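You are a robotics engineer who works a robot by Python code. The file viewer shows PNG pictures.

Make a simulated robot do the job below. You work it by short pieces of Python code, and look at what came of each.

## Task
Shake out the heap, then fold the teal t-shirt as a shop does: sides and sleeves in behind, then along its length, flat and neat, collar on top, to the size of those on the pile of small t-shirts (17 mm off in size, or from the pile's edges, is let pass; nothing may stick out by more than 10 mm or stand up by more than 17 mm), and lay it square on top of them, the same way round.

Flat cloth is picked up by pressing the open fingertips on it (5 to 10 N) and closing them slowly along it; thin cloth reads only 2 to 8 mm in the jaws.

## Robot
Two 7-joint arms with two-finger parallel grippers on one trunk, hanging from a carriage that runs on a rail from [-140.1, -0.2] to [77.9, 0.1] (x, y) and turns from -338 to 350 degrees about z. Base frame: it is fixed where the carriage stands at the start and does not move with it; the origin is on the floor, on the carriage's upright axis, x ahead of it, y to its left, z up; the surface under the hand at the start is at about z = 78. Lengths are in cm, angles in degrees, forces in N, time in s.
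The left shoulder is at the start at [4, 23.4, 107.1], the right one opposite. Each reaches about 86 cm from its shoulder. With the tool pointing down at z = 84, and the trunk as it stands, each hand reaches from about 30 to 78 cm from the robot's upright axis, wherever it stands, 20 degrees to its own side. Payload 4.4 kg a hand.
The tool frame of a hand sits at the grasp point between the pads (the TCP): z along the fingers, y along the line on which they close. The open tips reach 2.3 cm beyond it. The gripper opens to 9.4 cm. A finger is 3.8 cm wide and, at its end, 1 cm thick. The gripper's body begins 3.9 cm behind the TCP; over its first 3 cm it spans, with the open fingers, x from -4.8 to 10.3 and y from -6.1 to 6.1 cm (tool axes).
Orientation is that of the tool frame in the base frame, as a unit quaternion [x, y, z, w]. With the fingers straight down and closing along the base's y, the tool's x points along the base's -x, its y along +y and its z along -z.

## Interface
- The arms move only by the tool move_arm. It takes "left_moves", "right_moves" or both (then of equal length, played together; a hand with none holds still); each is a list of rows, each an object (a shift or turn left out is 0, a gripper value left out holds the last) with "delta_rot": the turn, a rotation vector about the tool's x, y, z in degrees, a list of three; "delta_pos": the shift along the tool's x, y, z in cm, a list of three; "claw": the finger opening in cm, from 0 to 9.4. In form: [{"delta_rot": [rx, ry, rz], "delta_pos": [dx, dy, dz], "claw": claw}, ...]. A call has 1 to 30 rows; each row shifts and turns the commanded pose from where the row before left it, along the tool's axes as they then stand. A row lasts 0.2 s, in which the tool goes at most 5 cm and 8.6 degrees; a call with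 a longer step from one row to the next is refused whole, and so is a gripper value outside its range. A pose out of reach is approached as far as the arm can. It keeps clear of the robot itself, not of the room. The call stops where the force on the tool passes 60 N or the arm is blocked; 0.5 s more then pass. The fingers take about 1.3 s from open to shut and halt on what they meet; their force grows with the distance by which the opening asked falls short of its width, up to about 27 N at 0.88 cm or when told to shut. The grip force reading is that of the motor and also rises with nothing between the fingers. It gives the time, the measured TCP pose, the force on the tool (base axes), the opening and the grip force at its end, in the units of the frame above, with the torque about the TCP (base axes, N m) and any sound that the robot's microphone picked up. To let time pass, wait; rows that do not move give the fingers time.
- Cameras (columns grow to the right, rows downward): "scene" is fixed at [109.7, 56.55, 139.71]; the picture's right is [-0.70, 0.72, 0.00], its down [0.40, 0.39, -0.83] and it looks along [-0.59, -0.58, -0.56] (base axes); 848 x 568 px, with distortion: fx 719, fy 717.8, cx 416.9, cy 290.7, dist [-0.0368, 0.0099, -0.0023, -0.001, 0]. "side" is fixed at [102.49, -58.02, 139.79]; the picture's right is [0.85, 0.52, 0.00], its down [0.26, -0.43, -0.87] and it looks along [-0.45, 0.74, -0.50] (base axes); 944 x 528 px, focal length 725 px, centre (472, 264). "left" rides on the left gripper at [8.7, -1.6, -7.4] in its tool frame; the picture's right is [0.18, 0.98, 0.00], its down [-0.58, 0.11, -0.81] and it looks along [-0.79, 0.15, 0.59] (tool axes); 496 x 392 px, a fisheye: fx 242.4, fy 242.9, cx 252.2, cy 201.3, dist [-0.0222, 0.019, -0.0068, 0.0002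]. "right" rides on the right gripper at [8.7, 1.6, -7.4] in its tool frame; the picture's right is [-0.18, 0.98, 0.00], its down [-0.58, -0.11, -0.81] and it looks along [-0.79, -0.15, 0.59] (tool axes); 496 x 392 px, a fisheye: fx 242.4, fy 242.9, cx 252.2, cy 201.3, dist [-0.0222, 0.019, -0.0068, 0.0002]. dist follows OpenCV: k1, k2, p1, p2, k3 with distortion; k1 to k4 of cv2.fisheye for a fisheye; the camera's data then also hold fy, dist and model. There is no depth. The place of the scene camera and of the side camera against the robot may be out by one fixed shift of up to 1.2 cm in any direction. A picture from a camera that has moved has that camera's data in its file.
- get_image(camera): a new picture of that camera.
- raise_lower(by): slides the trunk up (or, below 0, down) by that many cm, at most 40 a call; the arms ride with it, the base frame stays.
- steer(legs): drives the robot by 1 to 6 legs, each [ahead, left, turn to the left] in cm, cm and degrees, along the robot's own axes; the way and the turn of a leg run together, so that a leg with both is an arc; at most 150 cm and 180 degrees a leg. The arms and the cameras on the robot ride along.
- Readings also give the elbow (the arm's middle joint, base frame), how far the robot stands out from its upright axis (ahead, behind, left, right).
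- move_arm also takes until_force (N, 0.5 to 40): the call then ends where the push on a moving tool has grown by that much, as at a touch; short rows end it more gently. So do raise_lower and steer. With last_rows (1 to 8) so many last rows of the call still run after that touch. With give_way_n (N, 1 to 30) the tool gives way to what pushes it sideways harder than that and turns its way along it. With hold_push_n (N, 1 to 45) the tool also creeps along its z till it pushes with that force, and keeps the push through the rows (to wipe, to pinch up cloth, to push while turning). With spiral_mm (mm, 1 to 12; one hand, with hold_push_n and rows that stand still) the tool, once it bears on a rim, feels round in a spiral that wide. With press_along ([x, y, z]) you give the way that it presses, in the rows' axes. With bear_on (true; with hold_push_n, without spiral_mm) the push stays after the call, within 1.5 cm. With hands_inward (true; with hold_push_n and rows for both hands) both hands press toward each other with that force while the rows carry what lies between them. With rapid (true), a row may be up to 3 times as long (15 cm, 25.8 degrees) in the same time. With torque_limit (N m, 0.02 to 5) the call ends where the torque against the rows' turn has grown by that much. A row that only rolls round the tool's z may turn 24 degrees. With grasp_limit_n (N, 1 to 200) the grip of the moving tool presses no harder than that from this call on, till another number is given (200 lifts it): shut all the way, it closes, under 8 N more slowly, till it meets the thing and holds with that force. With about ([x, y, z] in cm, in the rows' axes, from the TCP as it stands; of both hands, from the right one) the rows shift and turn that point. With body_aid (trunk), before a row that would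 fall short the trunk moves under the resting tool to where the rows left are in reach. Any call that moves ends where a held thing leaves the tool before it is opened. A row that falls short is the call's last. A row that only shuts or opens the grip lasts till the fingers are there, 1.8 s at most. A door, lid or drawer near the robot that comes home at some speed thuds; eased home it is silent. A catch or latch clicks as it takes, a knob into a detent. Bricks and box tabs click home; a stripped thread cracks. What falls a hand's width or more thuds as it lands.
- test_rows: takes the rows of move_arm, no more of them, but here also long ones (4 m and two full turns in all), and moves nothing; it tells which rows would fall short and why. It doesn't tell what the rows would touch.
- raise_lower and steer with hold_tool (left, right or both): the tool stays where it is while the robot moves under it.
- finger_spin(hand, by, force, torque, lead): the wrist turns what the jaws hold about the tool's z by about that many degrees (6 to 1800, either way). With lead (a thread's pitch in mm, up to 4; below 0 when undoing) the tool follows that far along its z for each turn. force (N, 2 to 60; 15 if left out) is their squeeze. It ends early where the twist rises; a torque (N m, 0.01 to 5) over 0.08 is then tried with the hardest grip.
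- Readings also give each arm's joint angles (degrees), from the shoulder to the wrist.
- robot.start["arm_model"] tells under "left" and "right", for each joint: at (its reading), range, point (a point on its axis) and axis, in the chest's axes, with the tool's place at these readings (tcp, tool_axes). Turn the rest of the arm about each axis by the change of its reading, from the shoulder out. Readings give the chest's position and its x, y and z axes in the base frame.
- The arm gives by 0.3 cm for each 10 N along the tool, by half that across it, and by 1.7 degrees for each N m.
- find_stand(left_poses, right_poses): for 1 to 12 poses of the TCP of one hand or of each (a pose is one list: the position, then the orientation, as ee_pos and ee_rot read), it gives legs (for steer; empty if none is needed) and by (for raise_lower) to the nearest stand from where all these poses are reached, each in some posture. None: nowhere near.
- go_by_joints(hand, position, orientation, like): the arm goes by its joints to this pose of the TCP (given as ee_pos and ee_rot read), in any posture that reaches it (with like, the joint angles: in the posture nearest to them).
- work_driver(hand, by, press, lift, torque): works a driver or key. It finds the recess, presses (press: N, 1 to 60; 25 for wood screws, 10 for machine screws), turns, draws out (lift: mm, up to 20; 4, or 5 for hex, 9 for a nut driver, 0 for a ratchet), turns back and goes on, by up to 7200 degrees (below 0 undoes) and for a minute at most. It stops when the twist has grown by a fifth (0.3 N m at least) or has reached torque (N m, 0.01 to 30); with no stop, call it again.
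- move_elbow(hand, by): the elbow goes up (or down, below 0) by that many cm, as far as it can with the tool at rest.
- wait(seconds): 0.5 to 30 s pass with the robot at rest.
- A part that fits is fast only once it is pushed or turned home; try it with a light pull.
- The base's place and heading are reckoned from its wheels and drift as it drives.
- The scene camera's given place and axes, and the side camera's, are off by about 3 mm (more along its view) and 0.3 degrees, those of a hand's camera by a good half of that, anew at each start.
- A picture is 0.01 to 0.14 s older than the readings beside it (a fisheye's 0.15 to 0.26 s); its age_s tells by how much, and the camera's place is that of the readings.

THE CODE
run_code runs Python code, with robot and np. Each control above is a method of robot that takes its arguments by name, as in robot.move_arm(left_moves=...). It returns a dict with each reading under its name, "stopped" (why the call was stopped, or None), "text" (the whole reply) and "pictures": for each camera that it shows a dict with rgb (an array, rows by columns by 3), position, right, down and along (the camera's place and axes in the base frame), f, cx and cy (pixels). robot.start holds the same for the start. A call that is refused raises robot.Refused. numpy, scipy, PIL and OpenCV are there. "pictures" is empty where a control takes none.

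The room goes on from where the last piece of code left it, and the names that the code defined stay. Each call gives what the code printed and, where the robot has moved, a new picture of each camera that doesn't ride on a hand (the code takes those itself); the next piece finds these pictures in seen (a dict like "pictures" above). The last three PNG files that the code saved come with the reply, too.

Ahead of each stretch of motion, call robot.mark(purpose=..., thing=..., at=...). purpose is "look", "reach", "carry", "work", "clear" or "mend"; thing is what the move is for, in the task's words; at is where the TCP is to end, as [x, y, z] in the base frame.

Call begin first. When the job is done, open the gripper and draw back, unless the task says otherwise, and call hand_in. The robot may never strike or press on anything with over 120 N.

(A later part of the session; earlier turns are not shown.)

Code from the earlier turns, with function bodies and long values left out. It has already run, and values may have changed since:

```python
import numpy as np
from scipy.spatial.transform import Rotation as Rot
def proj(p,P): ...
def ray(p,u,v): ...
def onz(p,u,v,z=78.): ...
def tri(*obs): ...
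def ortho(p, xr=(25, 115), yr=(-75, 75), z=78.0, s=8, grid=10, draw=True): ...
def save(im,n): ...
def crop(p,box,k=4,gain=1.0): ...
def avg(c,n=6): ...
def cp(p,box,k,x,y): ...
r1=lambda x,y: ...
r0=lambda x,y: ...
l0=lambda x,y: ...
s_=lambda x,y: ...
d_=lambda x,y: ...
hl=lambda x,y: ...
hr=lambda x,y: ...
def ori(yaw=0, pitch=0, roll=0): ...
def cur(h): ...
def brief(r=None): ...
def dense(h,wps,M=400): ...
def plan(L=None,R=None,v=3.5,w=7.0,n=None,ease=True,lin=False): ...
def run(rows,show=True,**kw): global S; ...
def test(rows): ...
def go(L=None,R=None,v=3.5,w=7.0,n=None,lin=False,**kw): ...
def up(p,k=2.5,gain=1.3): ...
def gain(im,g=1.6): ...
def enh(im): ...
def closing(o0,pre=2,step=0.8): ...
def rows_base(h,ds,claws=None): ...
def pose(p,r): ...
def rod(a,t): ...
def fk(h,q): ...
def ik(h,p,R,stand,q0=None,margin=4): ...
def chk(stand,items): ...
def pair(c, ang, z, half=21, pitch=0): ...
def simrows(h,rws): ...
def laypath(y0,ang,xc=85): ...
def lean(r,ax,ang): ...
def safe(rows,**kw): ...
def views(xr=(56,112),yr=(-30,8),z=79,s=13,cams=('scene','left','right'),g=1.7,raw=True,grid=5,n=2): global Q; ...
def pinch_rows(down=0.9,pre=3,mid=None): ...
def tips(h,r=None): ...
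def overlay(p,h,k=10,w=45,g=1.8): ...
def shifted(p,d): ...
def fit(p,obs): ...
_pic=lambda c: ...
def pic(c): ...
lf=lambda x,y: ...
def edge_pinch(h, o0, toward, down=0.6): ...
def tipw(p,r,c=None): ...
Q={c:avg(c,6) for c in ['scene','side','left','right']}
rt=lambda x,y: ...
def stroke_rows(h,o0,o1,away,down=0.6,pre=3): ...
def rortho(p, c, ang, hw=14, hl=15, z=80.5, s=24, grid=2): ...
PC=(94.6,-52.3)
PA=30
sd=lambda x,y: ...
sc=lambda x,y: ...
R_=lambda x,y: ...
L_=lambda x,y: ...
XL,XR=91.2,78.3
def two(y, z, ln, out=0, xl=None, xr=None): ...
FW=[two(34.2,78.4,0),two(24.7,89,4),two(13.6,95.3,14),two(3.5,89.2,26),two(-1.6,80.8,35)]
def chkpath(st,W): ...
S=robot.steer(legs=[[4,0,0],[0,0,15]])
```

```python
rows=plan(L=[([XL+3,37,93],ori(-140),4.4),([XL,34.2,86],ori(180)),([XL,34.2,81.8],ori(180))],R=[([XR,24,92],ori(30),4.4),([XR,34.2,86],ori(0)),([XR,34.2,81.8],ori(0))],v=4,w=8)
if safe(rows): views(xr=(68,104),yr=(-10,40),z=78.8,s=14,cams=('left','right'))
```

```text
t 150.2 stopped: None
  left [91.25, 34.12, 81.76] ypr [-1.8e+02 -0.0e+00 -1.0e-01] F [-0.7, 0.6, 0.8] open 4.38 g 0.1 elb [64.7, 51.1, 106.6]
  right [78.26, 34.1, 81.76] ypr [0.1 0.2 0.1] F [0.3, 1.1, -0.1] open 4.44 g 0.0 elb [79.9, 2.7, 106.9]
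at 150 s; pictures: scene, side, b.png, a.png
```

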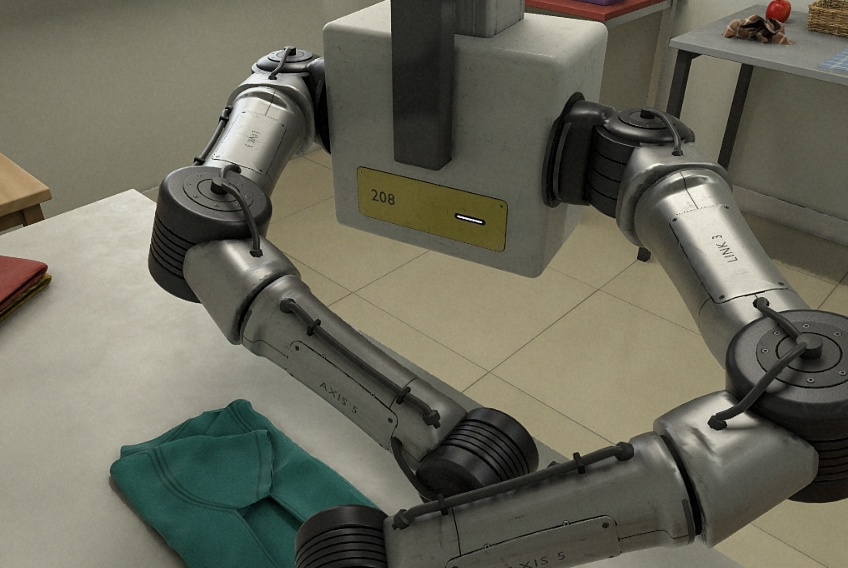

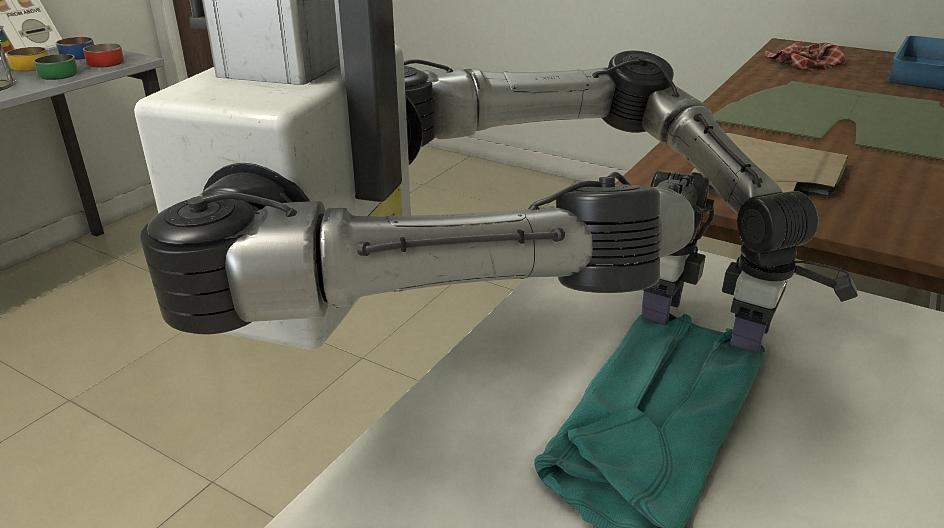

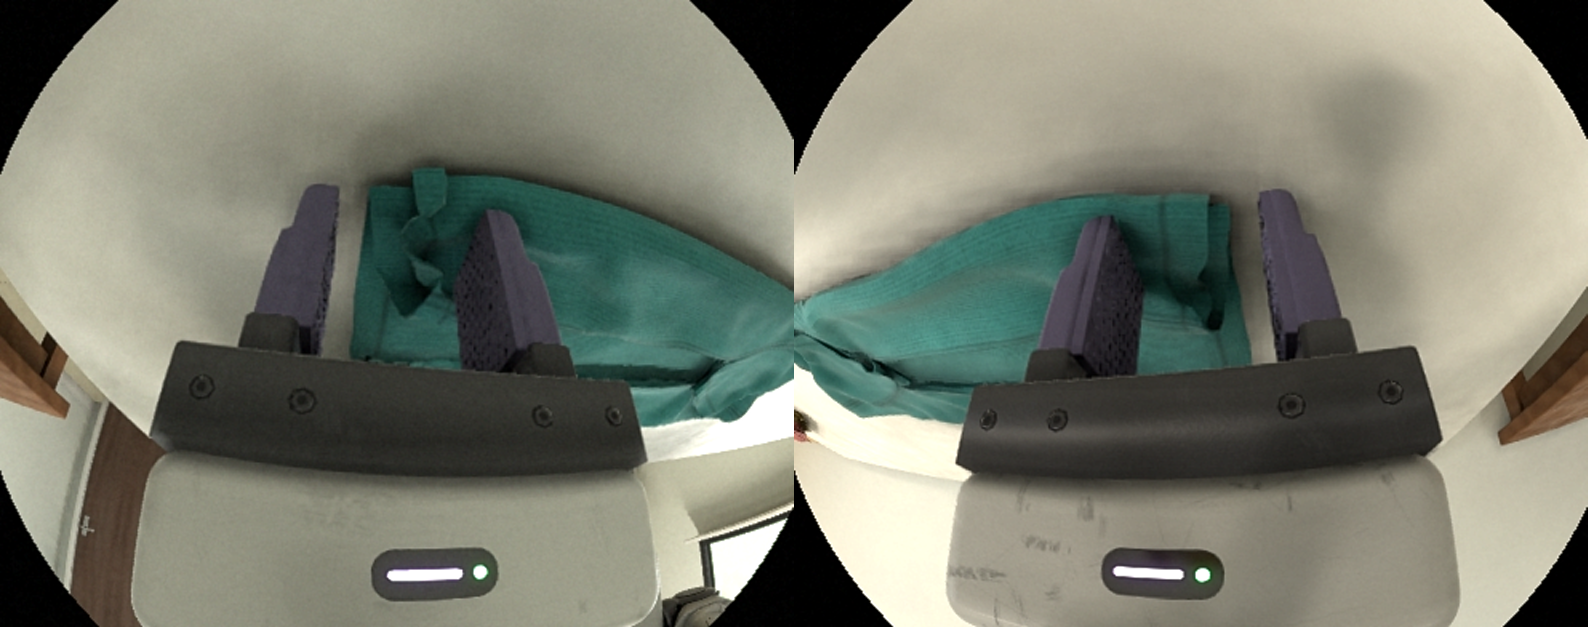

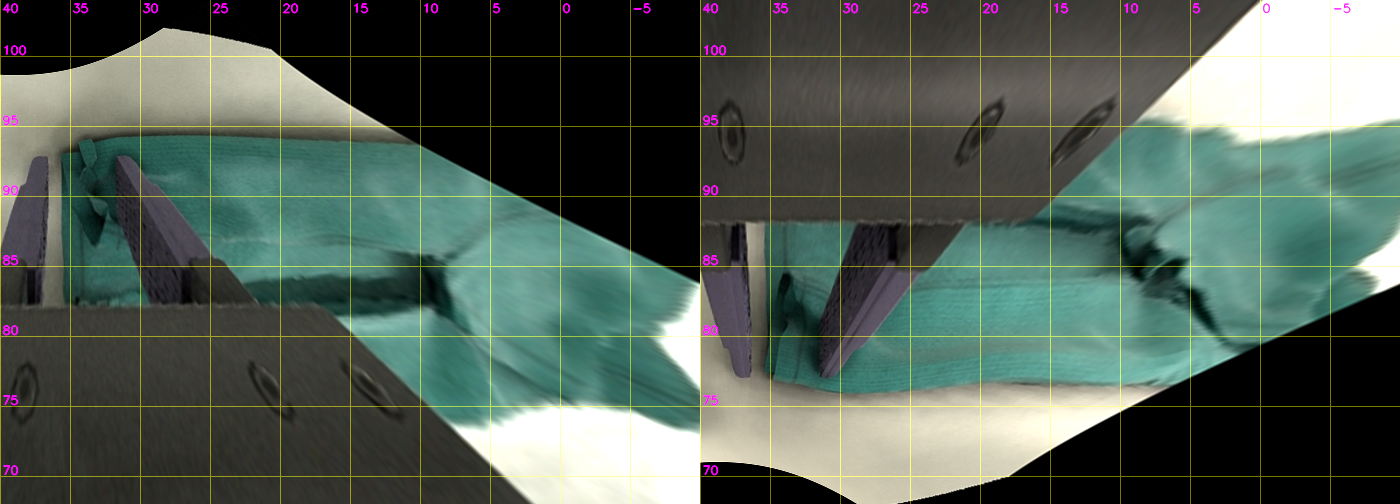

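```python
def edge_pinch(h,o0,toward,down=0.6,end=0.5):
    p,r=cur(h);d=r.inv().apply(np.array(toward,float));d[2]=0;d/=np.linalg.norm(d);s=(o0-end)/2
    st=[0.45]
    while sum(st)+0.72+0.3<s: st.append(0.72)
    rem=s-sum(st);st+=[rem*.65,rem*.35] if rem>0.6 else [rem]
    rows=[{'delta_pos':[0,0,down/2]} for i in range(2)]+[{} for i in range(3)]
    for i,x in enumerate(st):
        rows.append({'delta_pos':(d*x).round(3).tolist()})
        if i==0: rows[-1]['claw']=0.
    return rows+[{},{},{}]
run({'left_moves':edge_pinch('left',4.4,[0,-1,0],0.9),'right_moves':edge_pinch('right',4.4,[0,-1,0],0.9)},hold_push_n=6)
views(xr=(68,104),yr=(-10,40),z=78.8,s=14,cams=('side','scene'))
for ln in (35,30,25):
    FW=[two(25,88.6,3),two(13.6,95.2,12),two(3.5,89.2,ln*.72),two(-1.4,81.0,ln)]
    print(ln,robot.test_rows(**plan(L=[w[0] for w in FW],R=[w[1] for w in FW],v=2.6,w=5))['text'])
```

```text
t 152.9 stopped: None
  left [91.32, 32.31, 80.82] ypr [-1.8e+02 -0.0e+00  1.0e-01] F [-1.0, 0.3, 5.9] open 0.63 g 6.1 elb [65.5, 50.3, 105.9]
  right [78.38, 32.26, 80.78] ypr [-0.   0.1  0.1] F [1.6, 1.2, 5.8] open 0.42 g 27.2 elb [81.2, 1.1, 106.7]
35 every row is in reach
30 every row is in reach
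25 every row is in reach
at 153 s; pictures: scene, side, b.png, a.png
```

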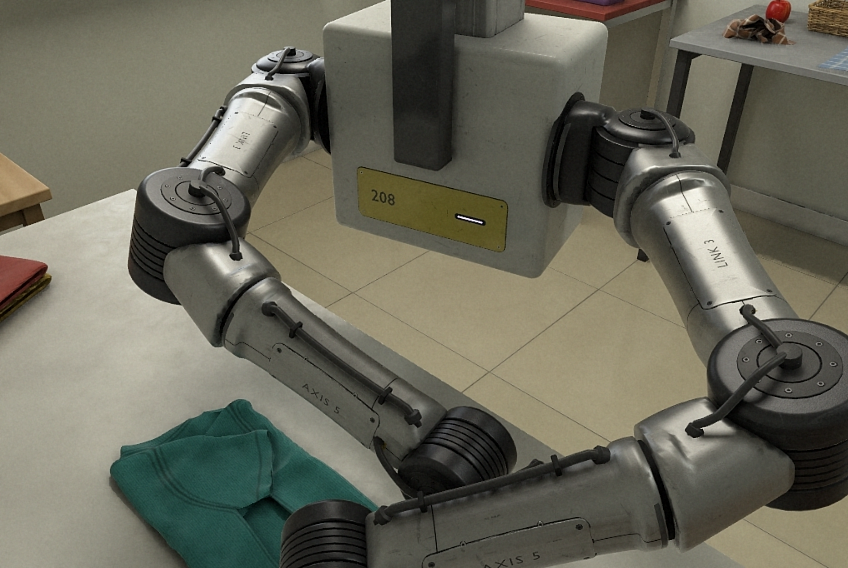

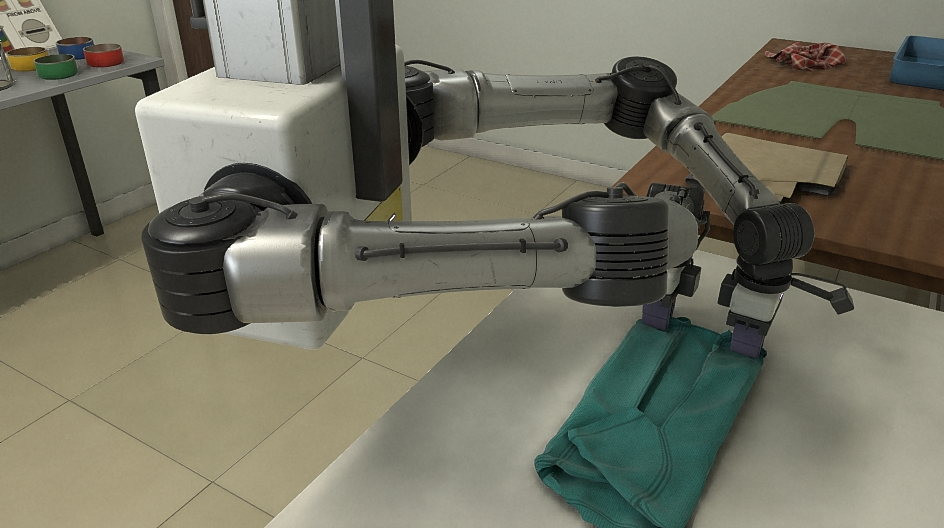

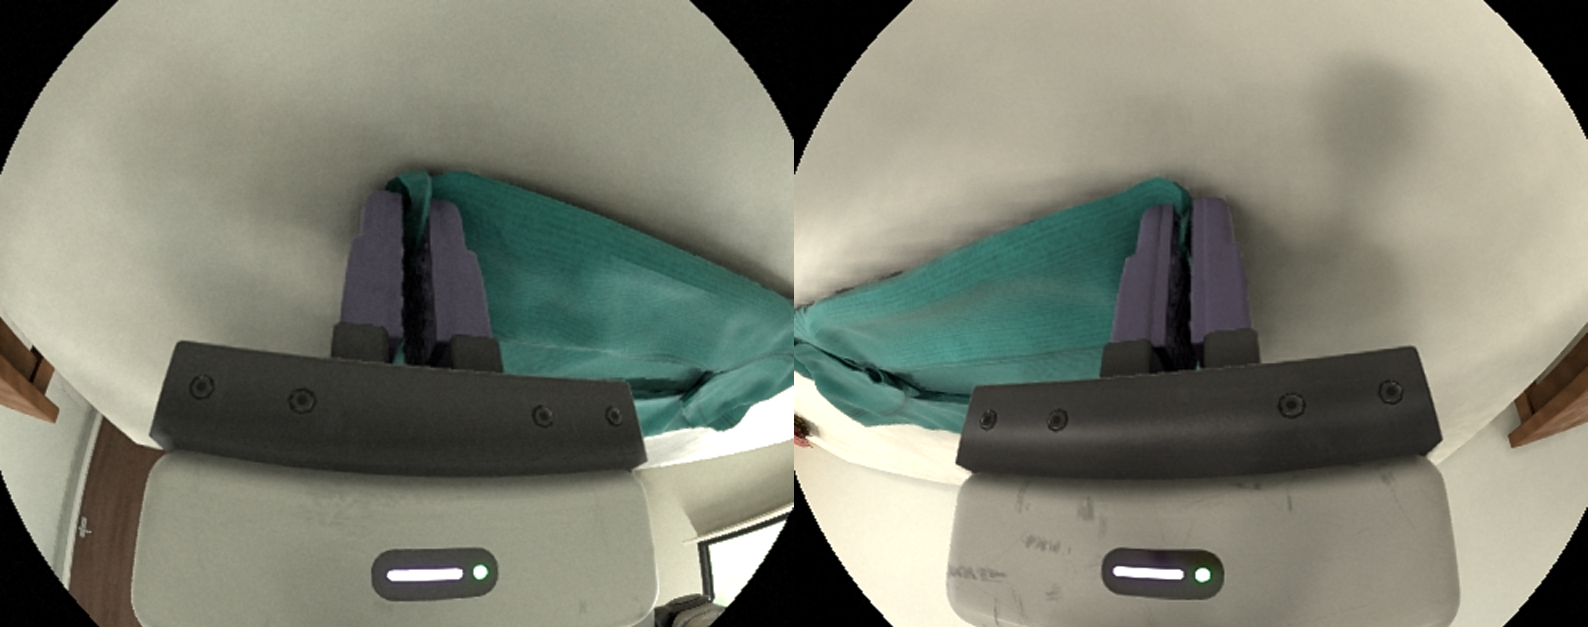

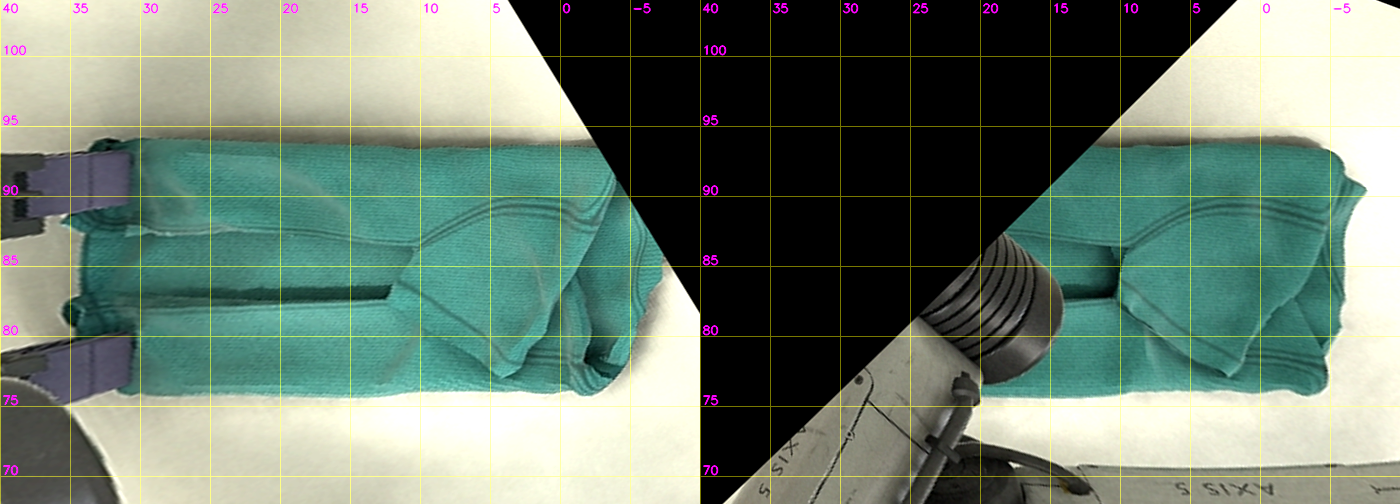

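```python
XL,XR=91.25,78.3
ln=35
FW=[two(25,88.6,3),two(13.6,95.2,12),two(3.5,89.2,ln*.72),two(-1.2,81.2,ln)]
robot.mark(purpose='work',thing='teal t-shirt (fold along its length)',at=list(map(float,FW[-1][0][0])))
if safe(plan(L=[w[0] for w in FW],R=[w[1] for w in FW],v=2.6,w=5)):
    views(xr=(68,104),yr=(-12,22),z=79.3,s=14,cams=('side','scene'))
    save(np.hstack([gain(ortho(Q[c],xr=(68,104),yr=(-12,22),z=79.3,s=18,grid=2),1.7) for c in ('left','right')]),'c.png')
```

```text
t 157.4 stopped: None
  left [91.09, -2.64, 82.67] ypr [-179.8    0.2  -35.2] F [-0.9, -2.3, 3.1] open 0.54 g 4.3 elb [75.5, 15.3, 104.7]
  right [78.22, -2.61, 82.95] ypr [ 0.1 -0.1 34.6] F [0.5, -3.8, 0.6] open 0.39 g 27.0 elb [81.7, -43.2, 104.8]
at 159 s; pictures: scene, side, b.png, a.png, c.png
```

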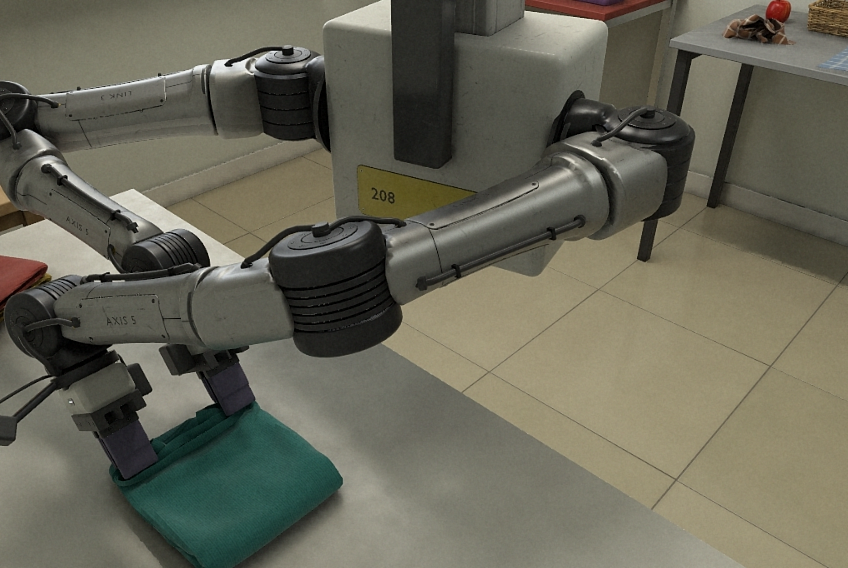

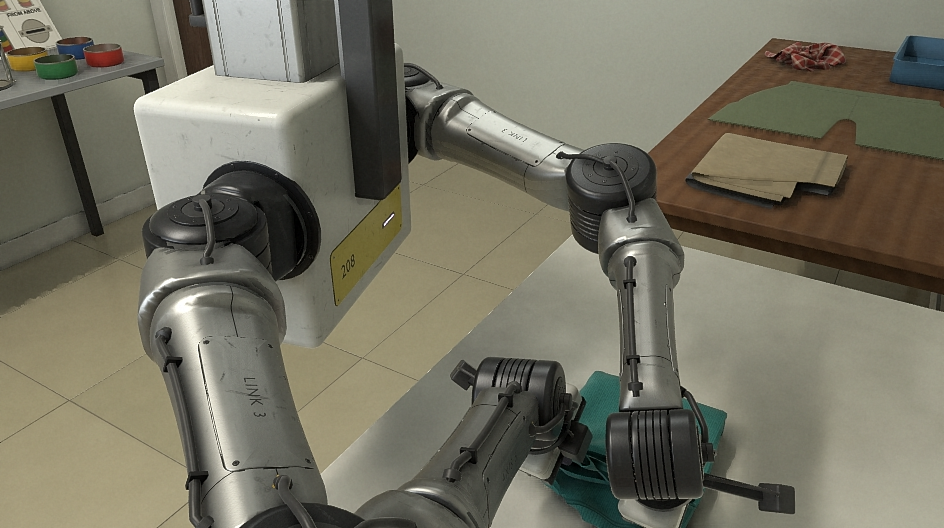

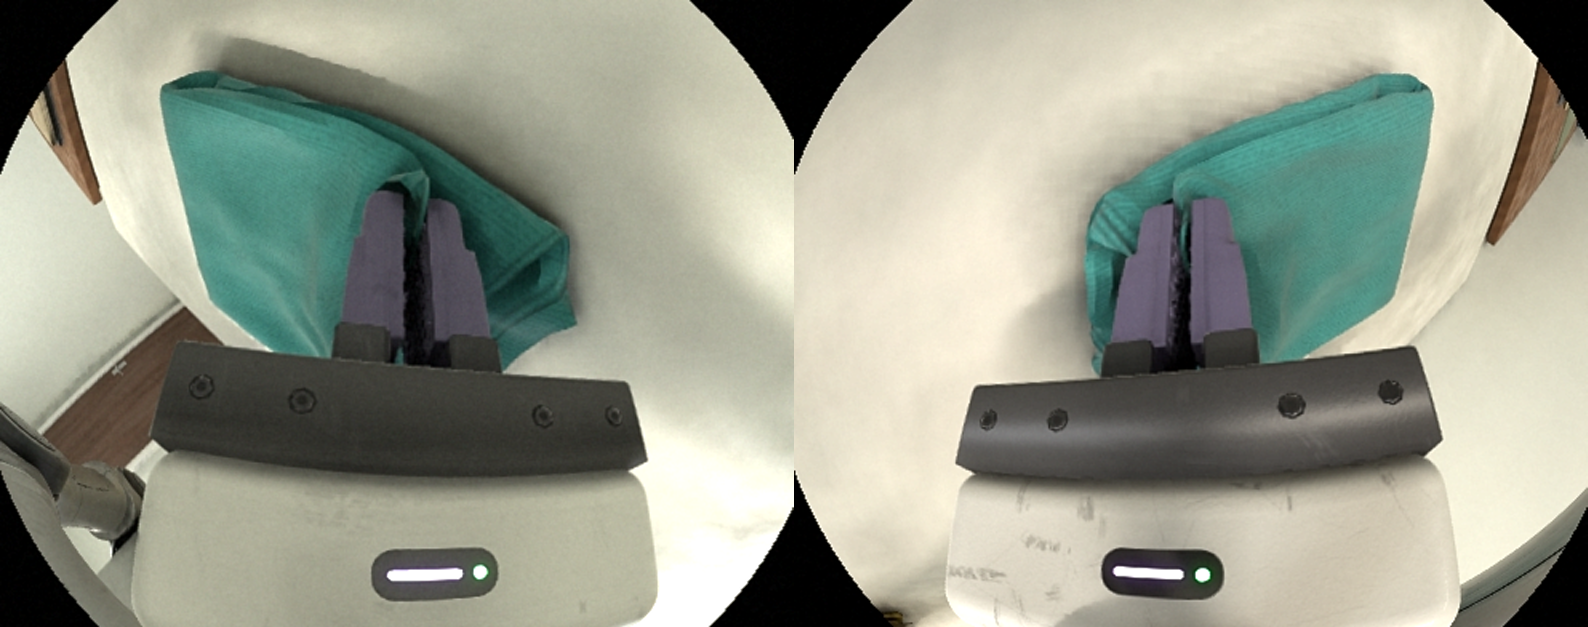

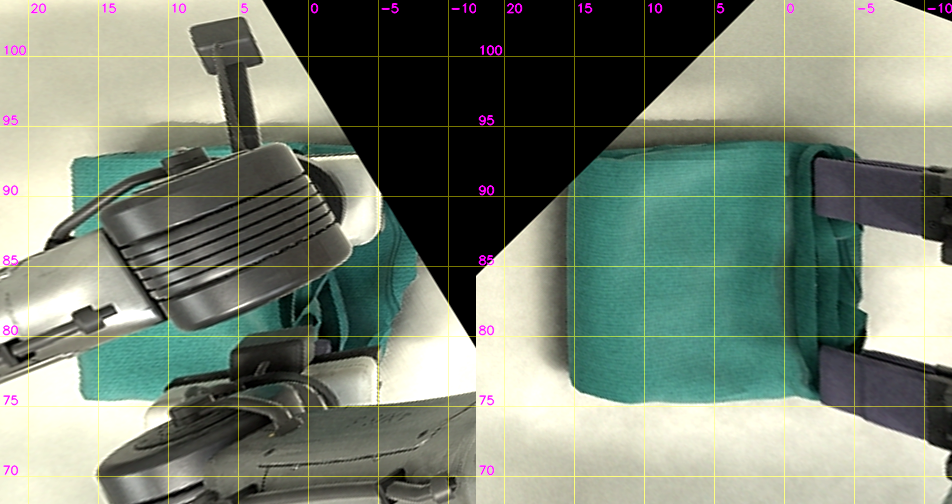

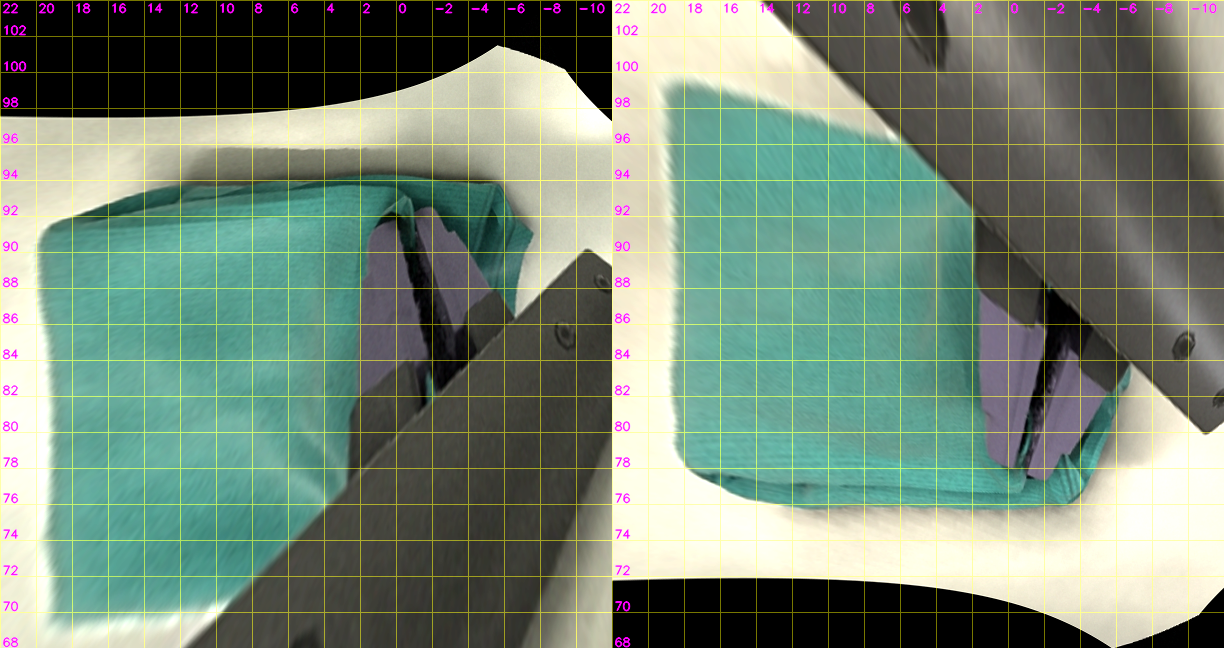

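```python
Qa=Q
FW=[two(-1.8,84.2,35),two(-2.9,82.8,35),two(-3.1,80.8,35)]
robot.mark(purpose='work',thing='teal t-shirt (fold along its length)',at=list(map(float,FW[-1][0][0])))
if safe(plan(L=[w[0] for w in FW],R=[w[1] for w in FW],v=1.5,w=5)):
    views(xr=(68,104),yr=(-12,22),z=79.3,s=14,cams=('side','scene'))
    save(np.hstack([gain(ortho(Q[c],xr=(68,104),yr=(-12,22),z=78.6,s=18,grid=2),1.7) for c in ('left','right')]),'c.png')
```

```text
NOT RUN: left hand would fall short: row 5, 7 (row 5: joint 2, 6 at its end (1 is at the shoulder); short by 0.8 cm and 0.0 degrees; no clear posture reaches the last pose from here; it does with the tool turned by [0.0, -12.0, -9.0] degrees about the base axes; with body_aid the robot looks for a place from which the rows are in reach)
at 159 s; pictures: scene, side
```

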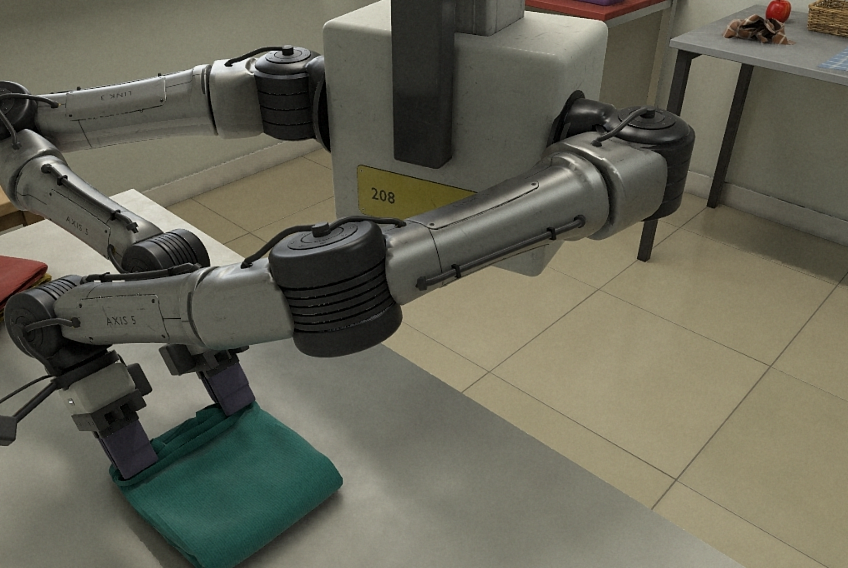

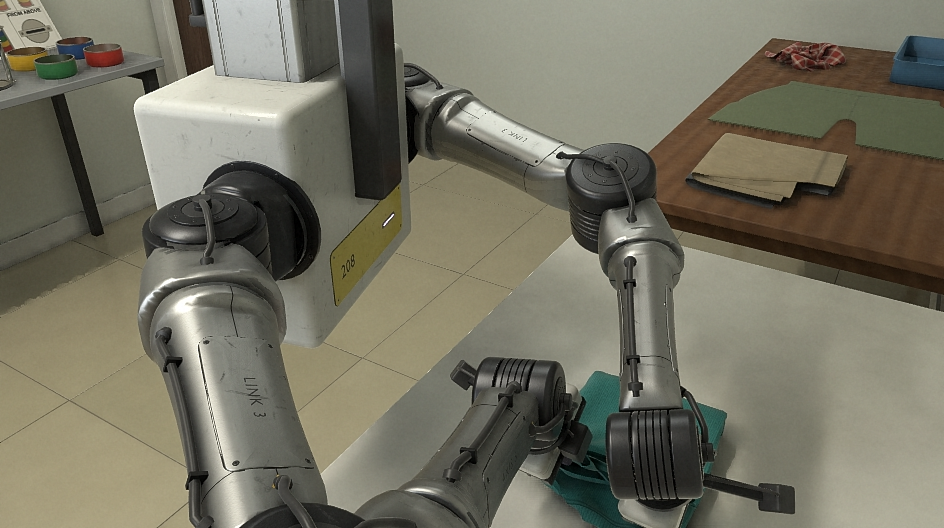

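```python
brief()
FW=[two(-1.8,84.2,32),two(-2.9,82.8,29),two(-3.1,80.7,28)]
robot.mark(purpose='work',thing='teal t-shirt (fold along its length)',at=list(map(float,FW[-1][0][0])))
if safe(plan(L=[w[0] for w in FW],R=[w[1] for w in FW],v=1.5,w=5)):
    views(xr=(68,104),yr=(-12,22),z=79.3,s=14,cams=('side','scene'))
    save(np.hstack([gain(ortho(Q[c],xr=(68,104),yr=(-12,22),z=78.6,s=18,grid=2),1.7) for c in ('left','right')]),'c.png')
```

```text
t 157.4 stopped: None
  left [91.09, -2.64, 82.67] ypr [-179.8    0.2  -35.2] F [-0.9, -2.3, 3.1] open 0.54 g 4.3 elb [75.5, 15.3, 104.7]
  right [78.22, -2.61, 82.95] ypr [ 0.1 -0.1 34.6] F [0.5, -3.8, 0.6] open 0.39 g 27.0 elb [81.7, -43.2, 104.8]
t 161.2 stopped: None
  left [91.25, -4.2, 82.74] ypr [-1.799e+02 -1.000e-01 -2.810e+01] F [-0.8, -1.1, 3.3] open 0.54 g 3.8 elb [75.6, 15.9, 104.4]
  right [78.32, -4.17, 82.65] ypr [-0.3 -0.1 28.2] F [1.2, -1.9, 1.0] open 0.39 g 27.1 elb [81.8, -43.1, 105.8]
at 163 s; pictures: scene, side, b.png, a.png, c.png
```

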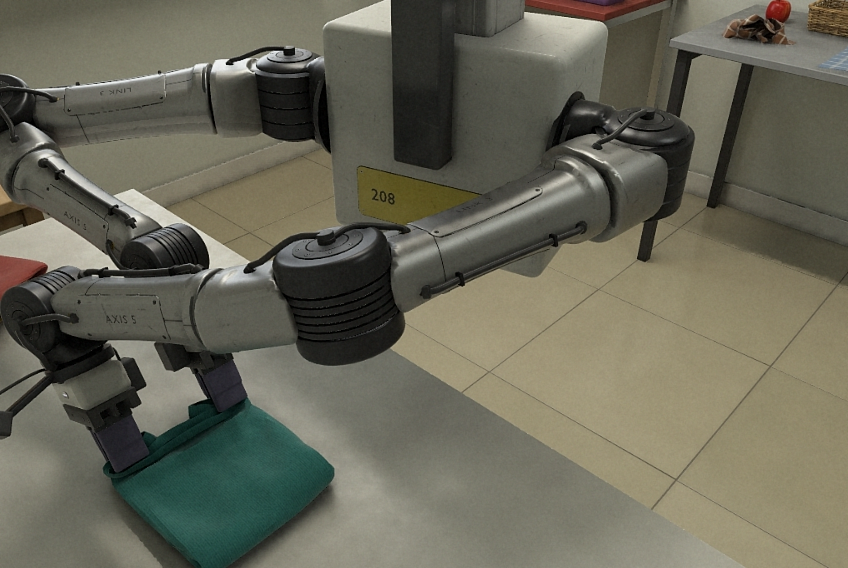

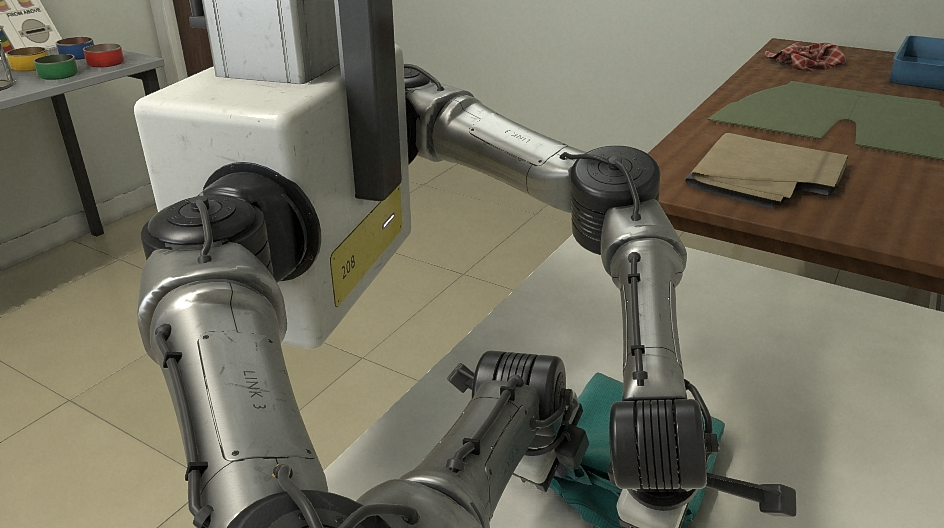

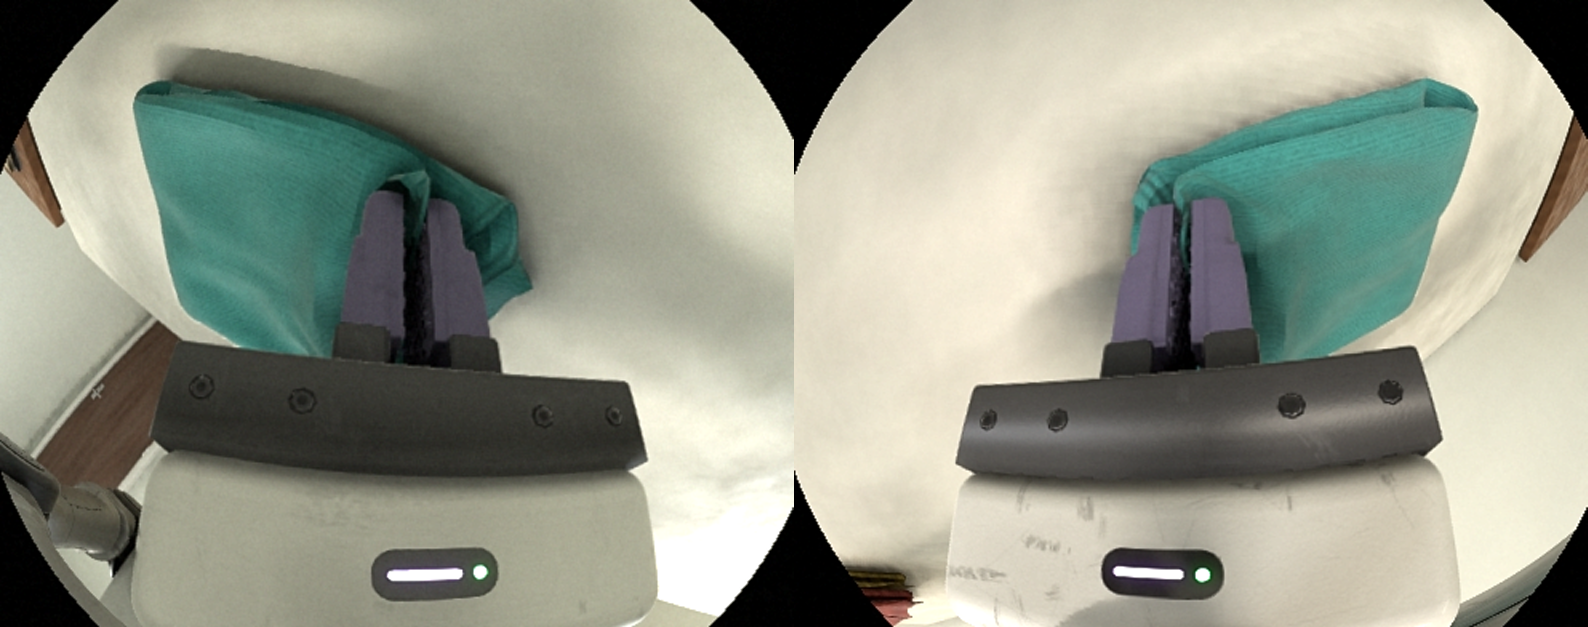

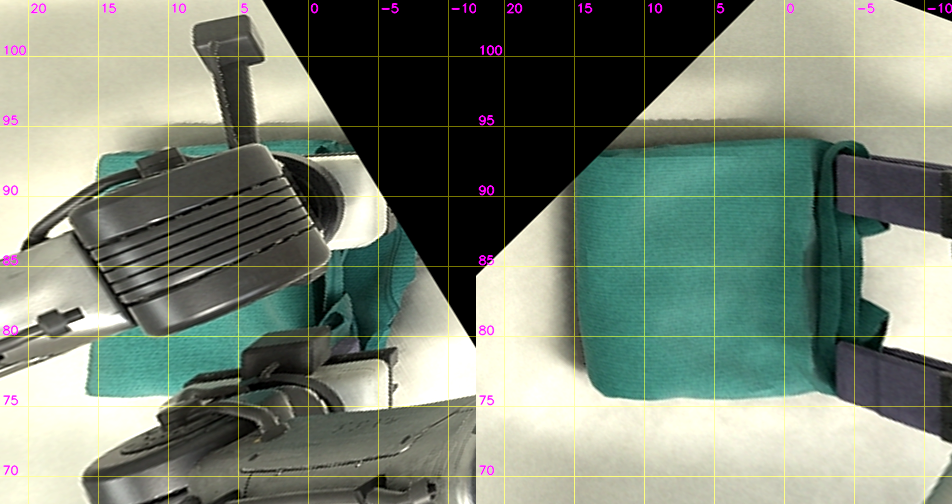

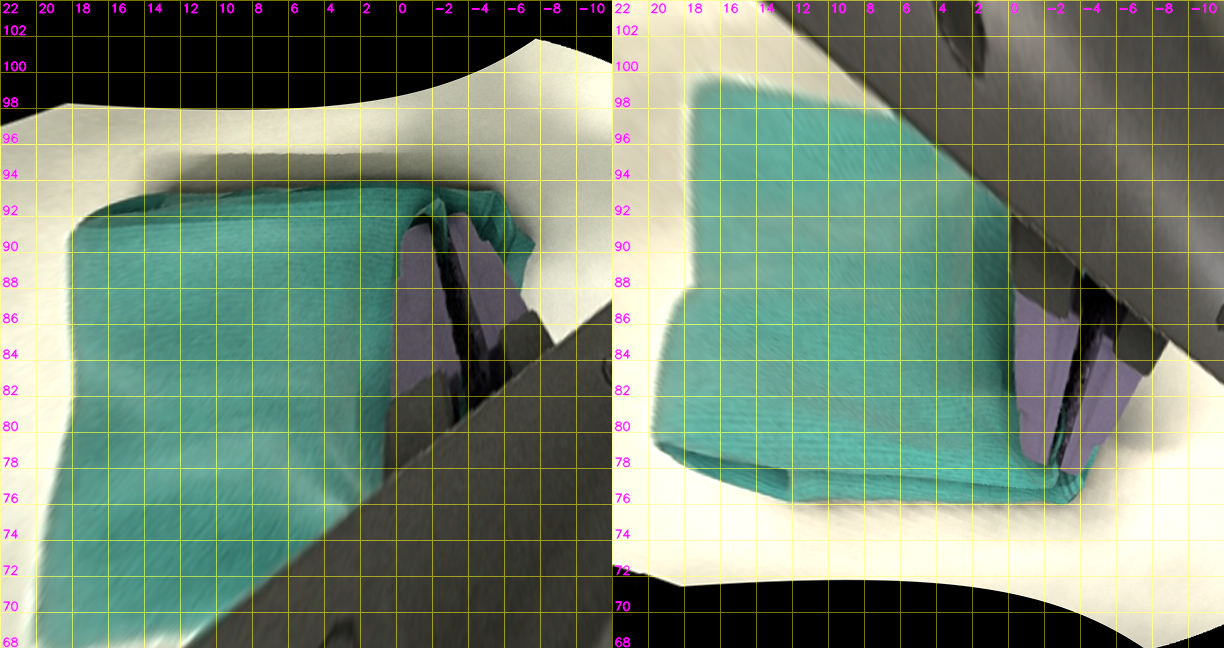

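```python
brief()
robot.mark(purpose='clear',thing='teal t-shirt',at=[91.25,6,95])
FW=[two(-5.2,81.2,20),two(-7.2,81.6,12),two(-6,86,8),two(6,93,0,xl=93.5,xr=76)]
rows=plan(L=[w[0] for w in FW],R=[w[1] for w in FW],v=2.2,w=5)
rows['left_moves']=[{'claw':1.8}]+rows['left_moves'];rows['right_moves']=[{'claw':1.8}]+rows['right_moves']
if safe(rows):
    views(xr=(68,104),yr=(-12,22),z=80,s=14,cams=('side','scene'),n=4)
    save(np.hstack([gain(ortho(Q[c],xr=(68,104),yr=(-12,22),z=80,s=18,grid=2),1.7) for c in ('left','right')]),'c.png')
```

```text
t 161.2 stopped: None
  left [91.25, -4.2, 82.74] ypr [-1.799e+02 -1.000e-01 -2.810e+01] F [-0.8, -1.1, 3.3] open 0.54 g 3.8 elb [75.6, 15.9, 104.4]
  right [78.32, -4.17, 82.65] ypr [-0.3 -0.1 28.2] F [1.2, -1.9, 1.0] open 0.39 g 27.1 elb [81.8, -43.1, 105.8]
t 166.7 stopped: None
  left [93.54, 6.03, 95.34] ypr [ 1.795e+02 -1.000e-01  2.000e-01] F [0.3, -1.7, 0.3] open 1.74 g 0.2 elb [75.3, 33.1, 108.8]
  right [75.93, 5.92, 95.3] ypr [ 0.  -0.   0.5] F [0.8, -0.6, -1.3] open 1.8 g 0.0 elb [86.8, -24.2, 118.5]
at 167 s; pictures: scene, side, b.png, a.png, c.png
```

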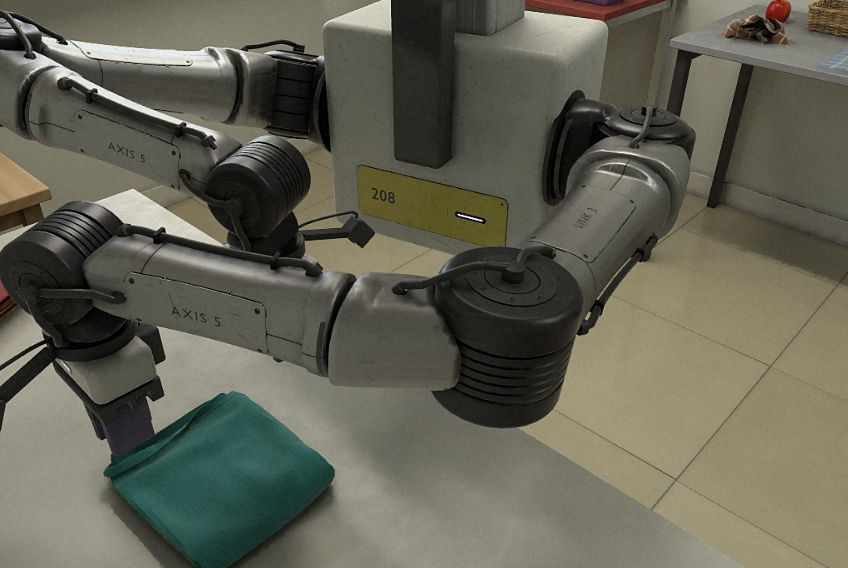

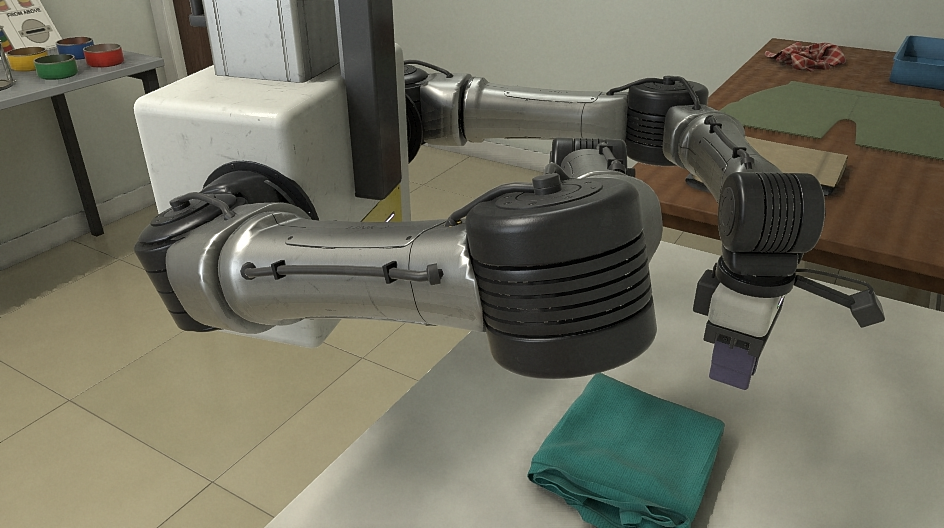

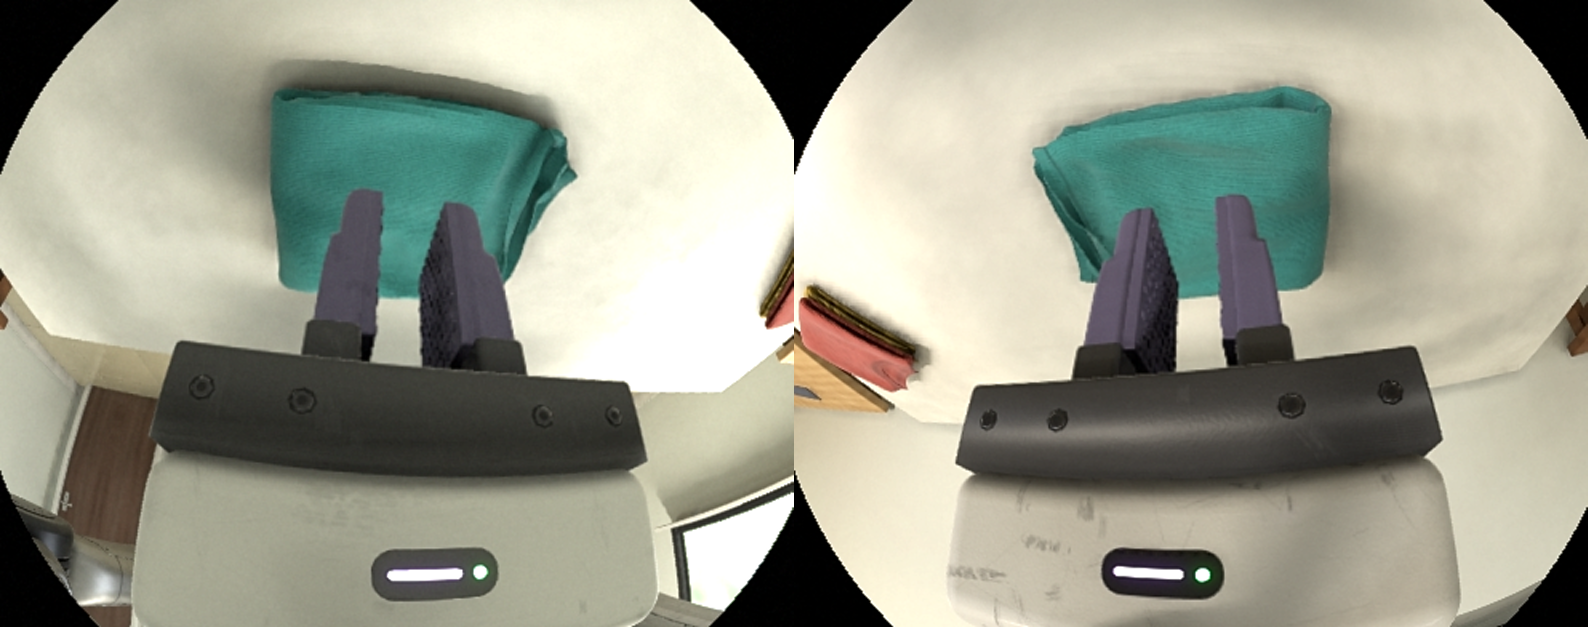

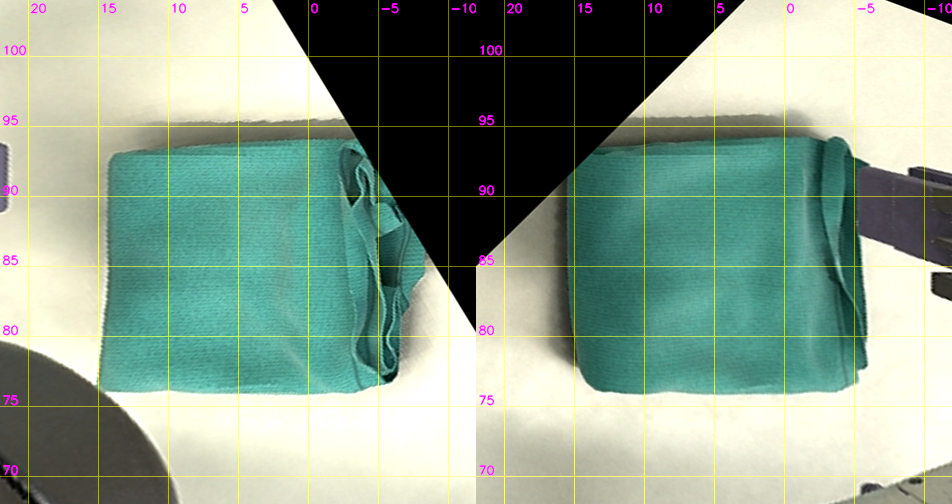

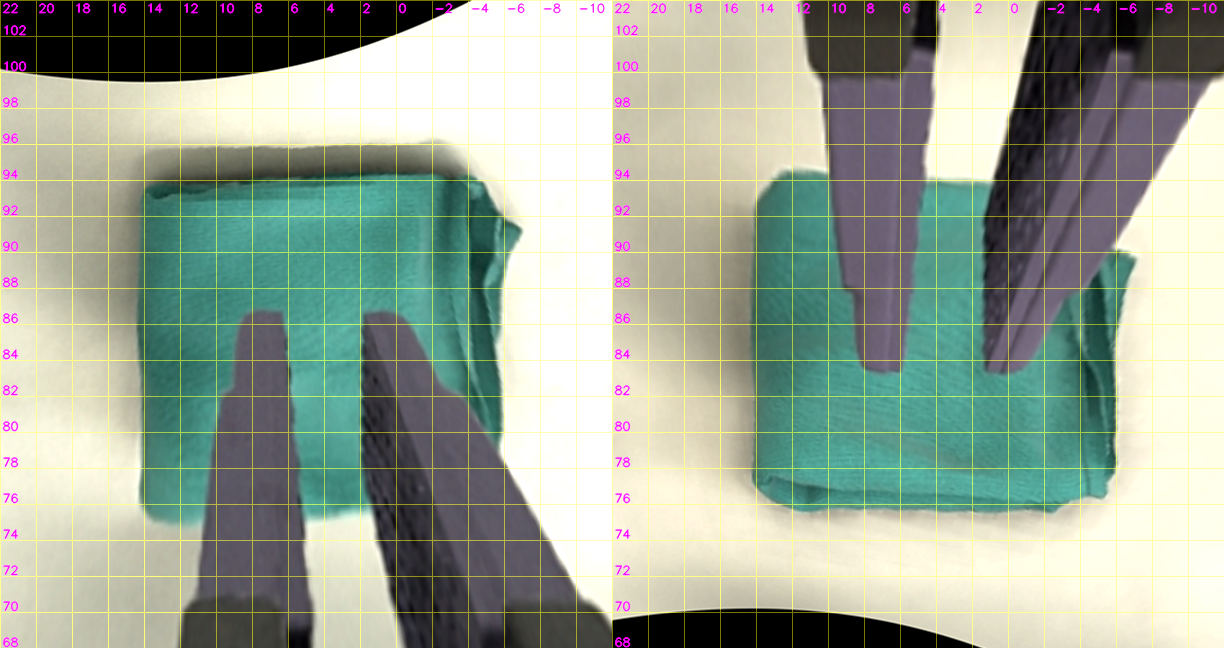

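```python
save(crop(Q['side'],(515,360,740,528),5.5,1.9),'a.png')
PF=np.array(PC)-11.1*np.array([np.cos(np.radians(PA)),np.sin(np.radians(PA))]);print(PF)
def ontwo(u,z,ln,c=PC,ang=PA,half=6.45,v=0):
    # tips at u along the pile's axis (collar +); ln>0: fingers point toward the collar
    a=np.array([np.cos(np.radians(ang)),np.sin(np.radians(ang))]);b=np.array([-a[1],a[0]]);Rz=Rot.from_euler('z',ang-90,degrees=True)
    p=np.array(c)+u*a+v*b
    return (tipw(list(p-half*b)+[z],Rz*lean(ori(180),'x',ln)),tipw(list(p+half*b)+[z],Rz*lean(ori(0),'x',ln)))
CW=[ontwo(13,101,0),ontwo(3,93,15),ontwo(-8,82.5,35),ontwo(-12,84,25),ontwo(0,83,0)]
for st in [(55,-50,107),(55,-60,107),(62,-60,107),(62,-60,112),(62,-68,112),(70,-70,112),(70,-62,112),(76,-75,112),(76,-68,112)]:
    print(st,chkpath(st,CW))
```

```text
[ 84.98711802 -57.85      ]
(55, -50, 107) [[4.4, 4.2, 21.8, 22.9, 3.0], [0.0, 0.0, 0.0, 0.0, 0.0]]
(55, -60, 107) [[0.0, 0.0, 5.3, 5.6, 0.0], [3.9, 0.0, 0.0, 0.0, 0.0]]
(62, -60, 107) [[0.0, 0.0, 5.9, 6.3, 0.0], [0.0, 0.0, 0.0, 0.0, 0.0]]
(62, -60, 112) [[0.0, 0.0, 6.5, 6.8, 0.0], [0.0, 0.0, 0.0, 0.0, 0.0]]
(62, -68, 112) [[0.0, 0.0, 3.1, 3.2, 0.0], [1.7, 0.0, 0.0, 0.0, 0.0]]
(70, -70, 112) [[0.0, 0.0, 3.5, 3.8, 0.0], [0.0, 0.0, 0.0, 0.0, 0.0]]
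(70, -62, 112) [[0.0, 0.0, 7.5, 7.9, 0.0], [0.0, 0.0, 0.0, 0.0, 0.0]]
(76, -75, 112) [[0.0, 0.0, 2.9, 3.3, 0.0], [0.0, 0.0, 0.0, 0.0, 0.0]]
(76, -68, 112) [[0.0, 0.0, 6.4, 6.9, 0.0], [0.0, 0.0, 0.0, 0.0, 0.0]]
at 167 s; pictures: a.png
```

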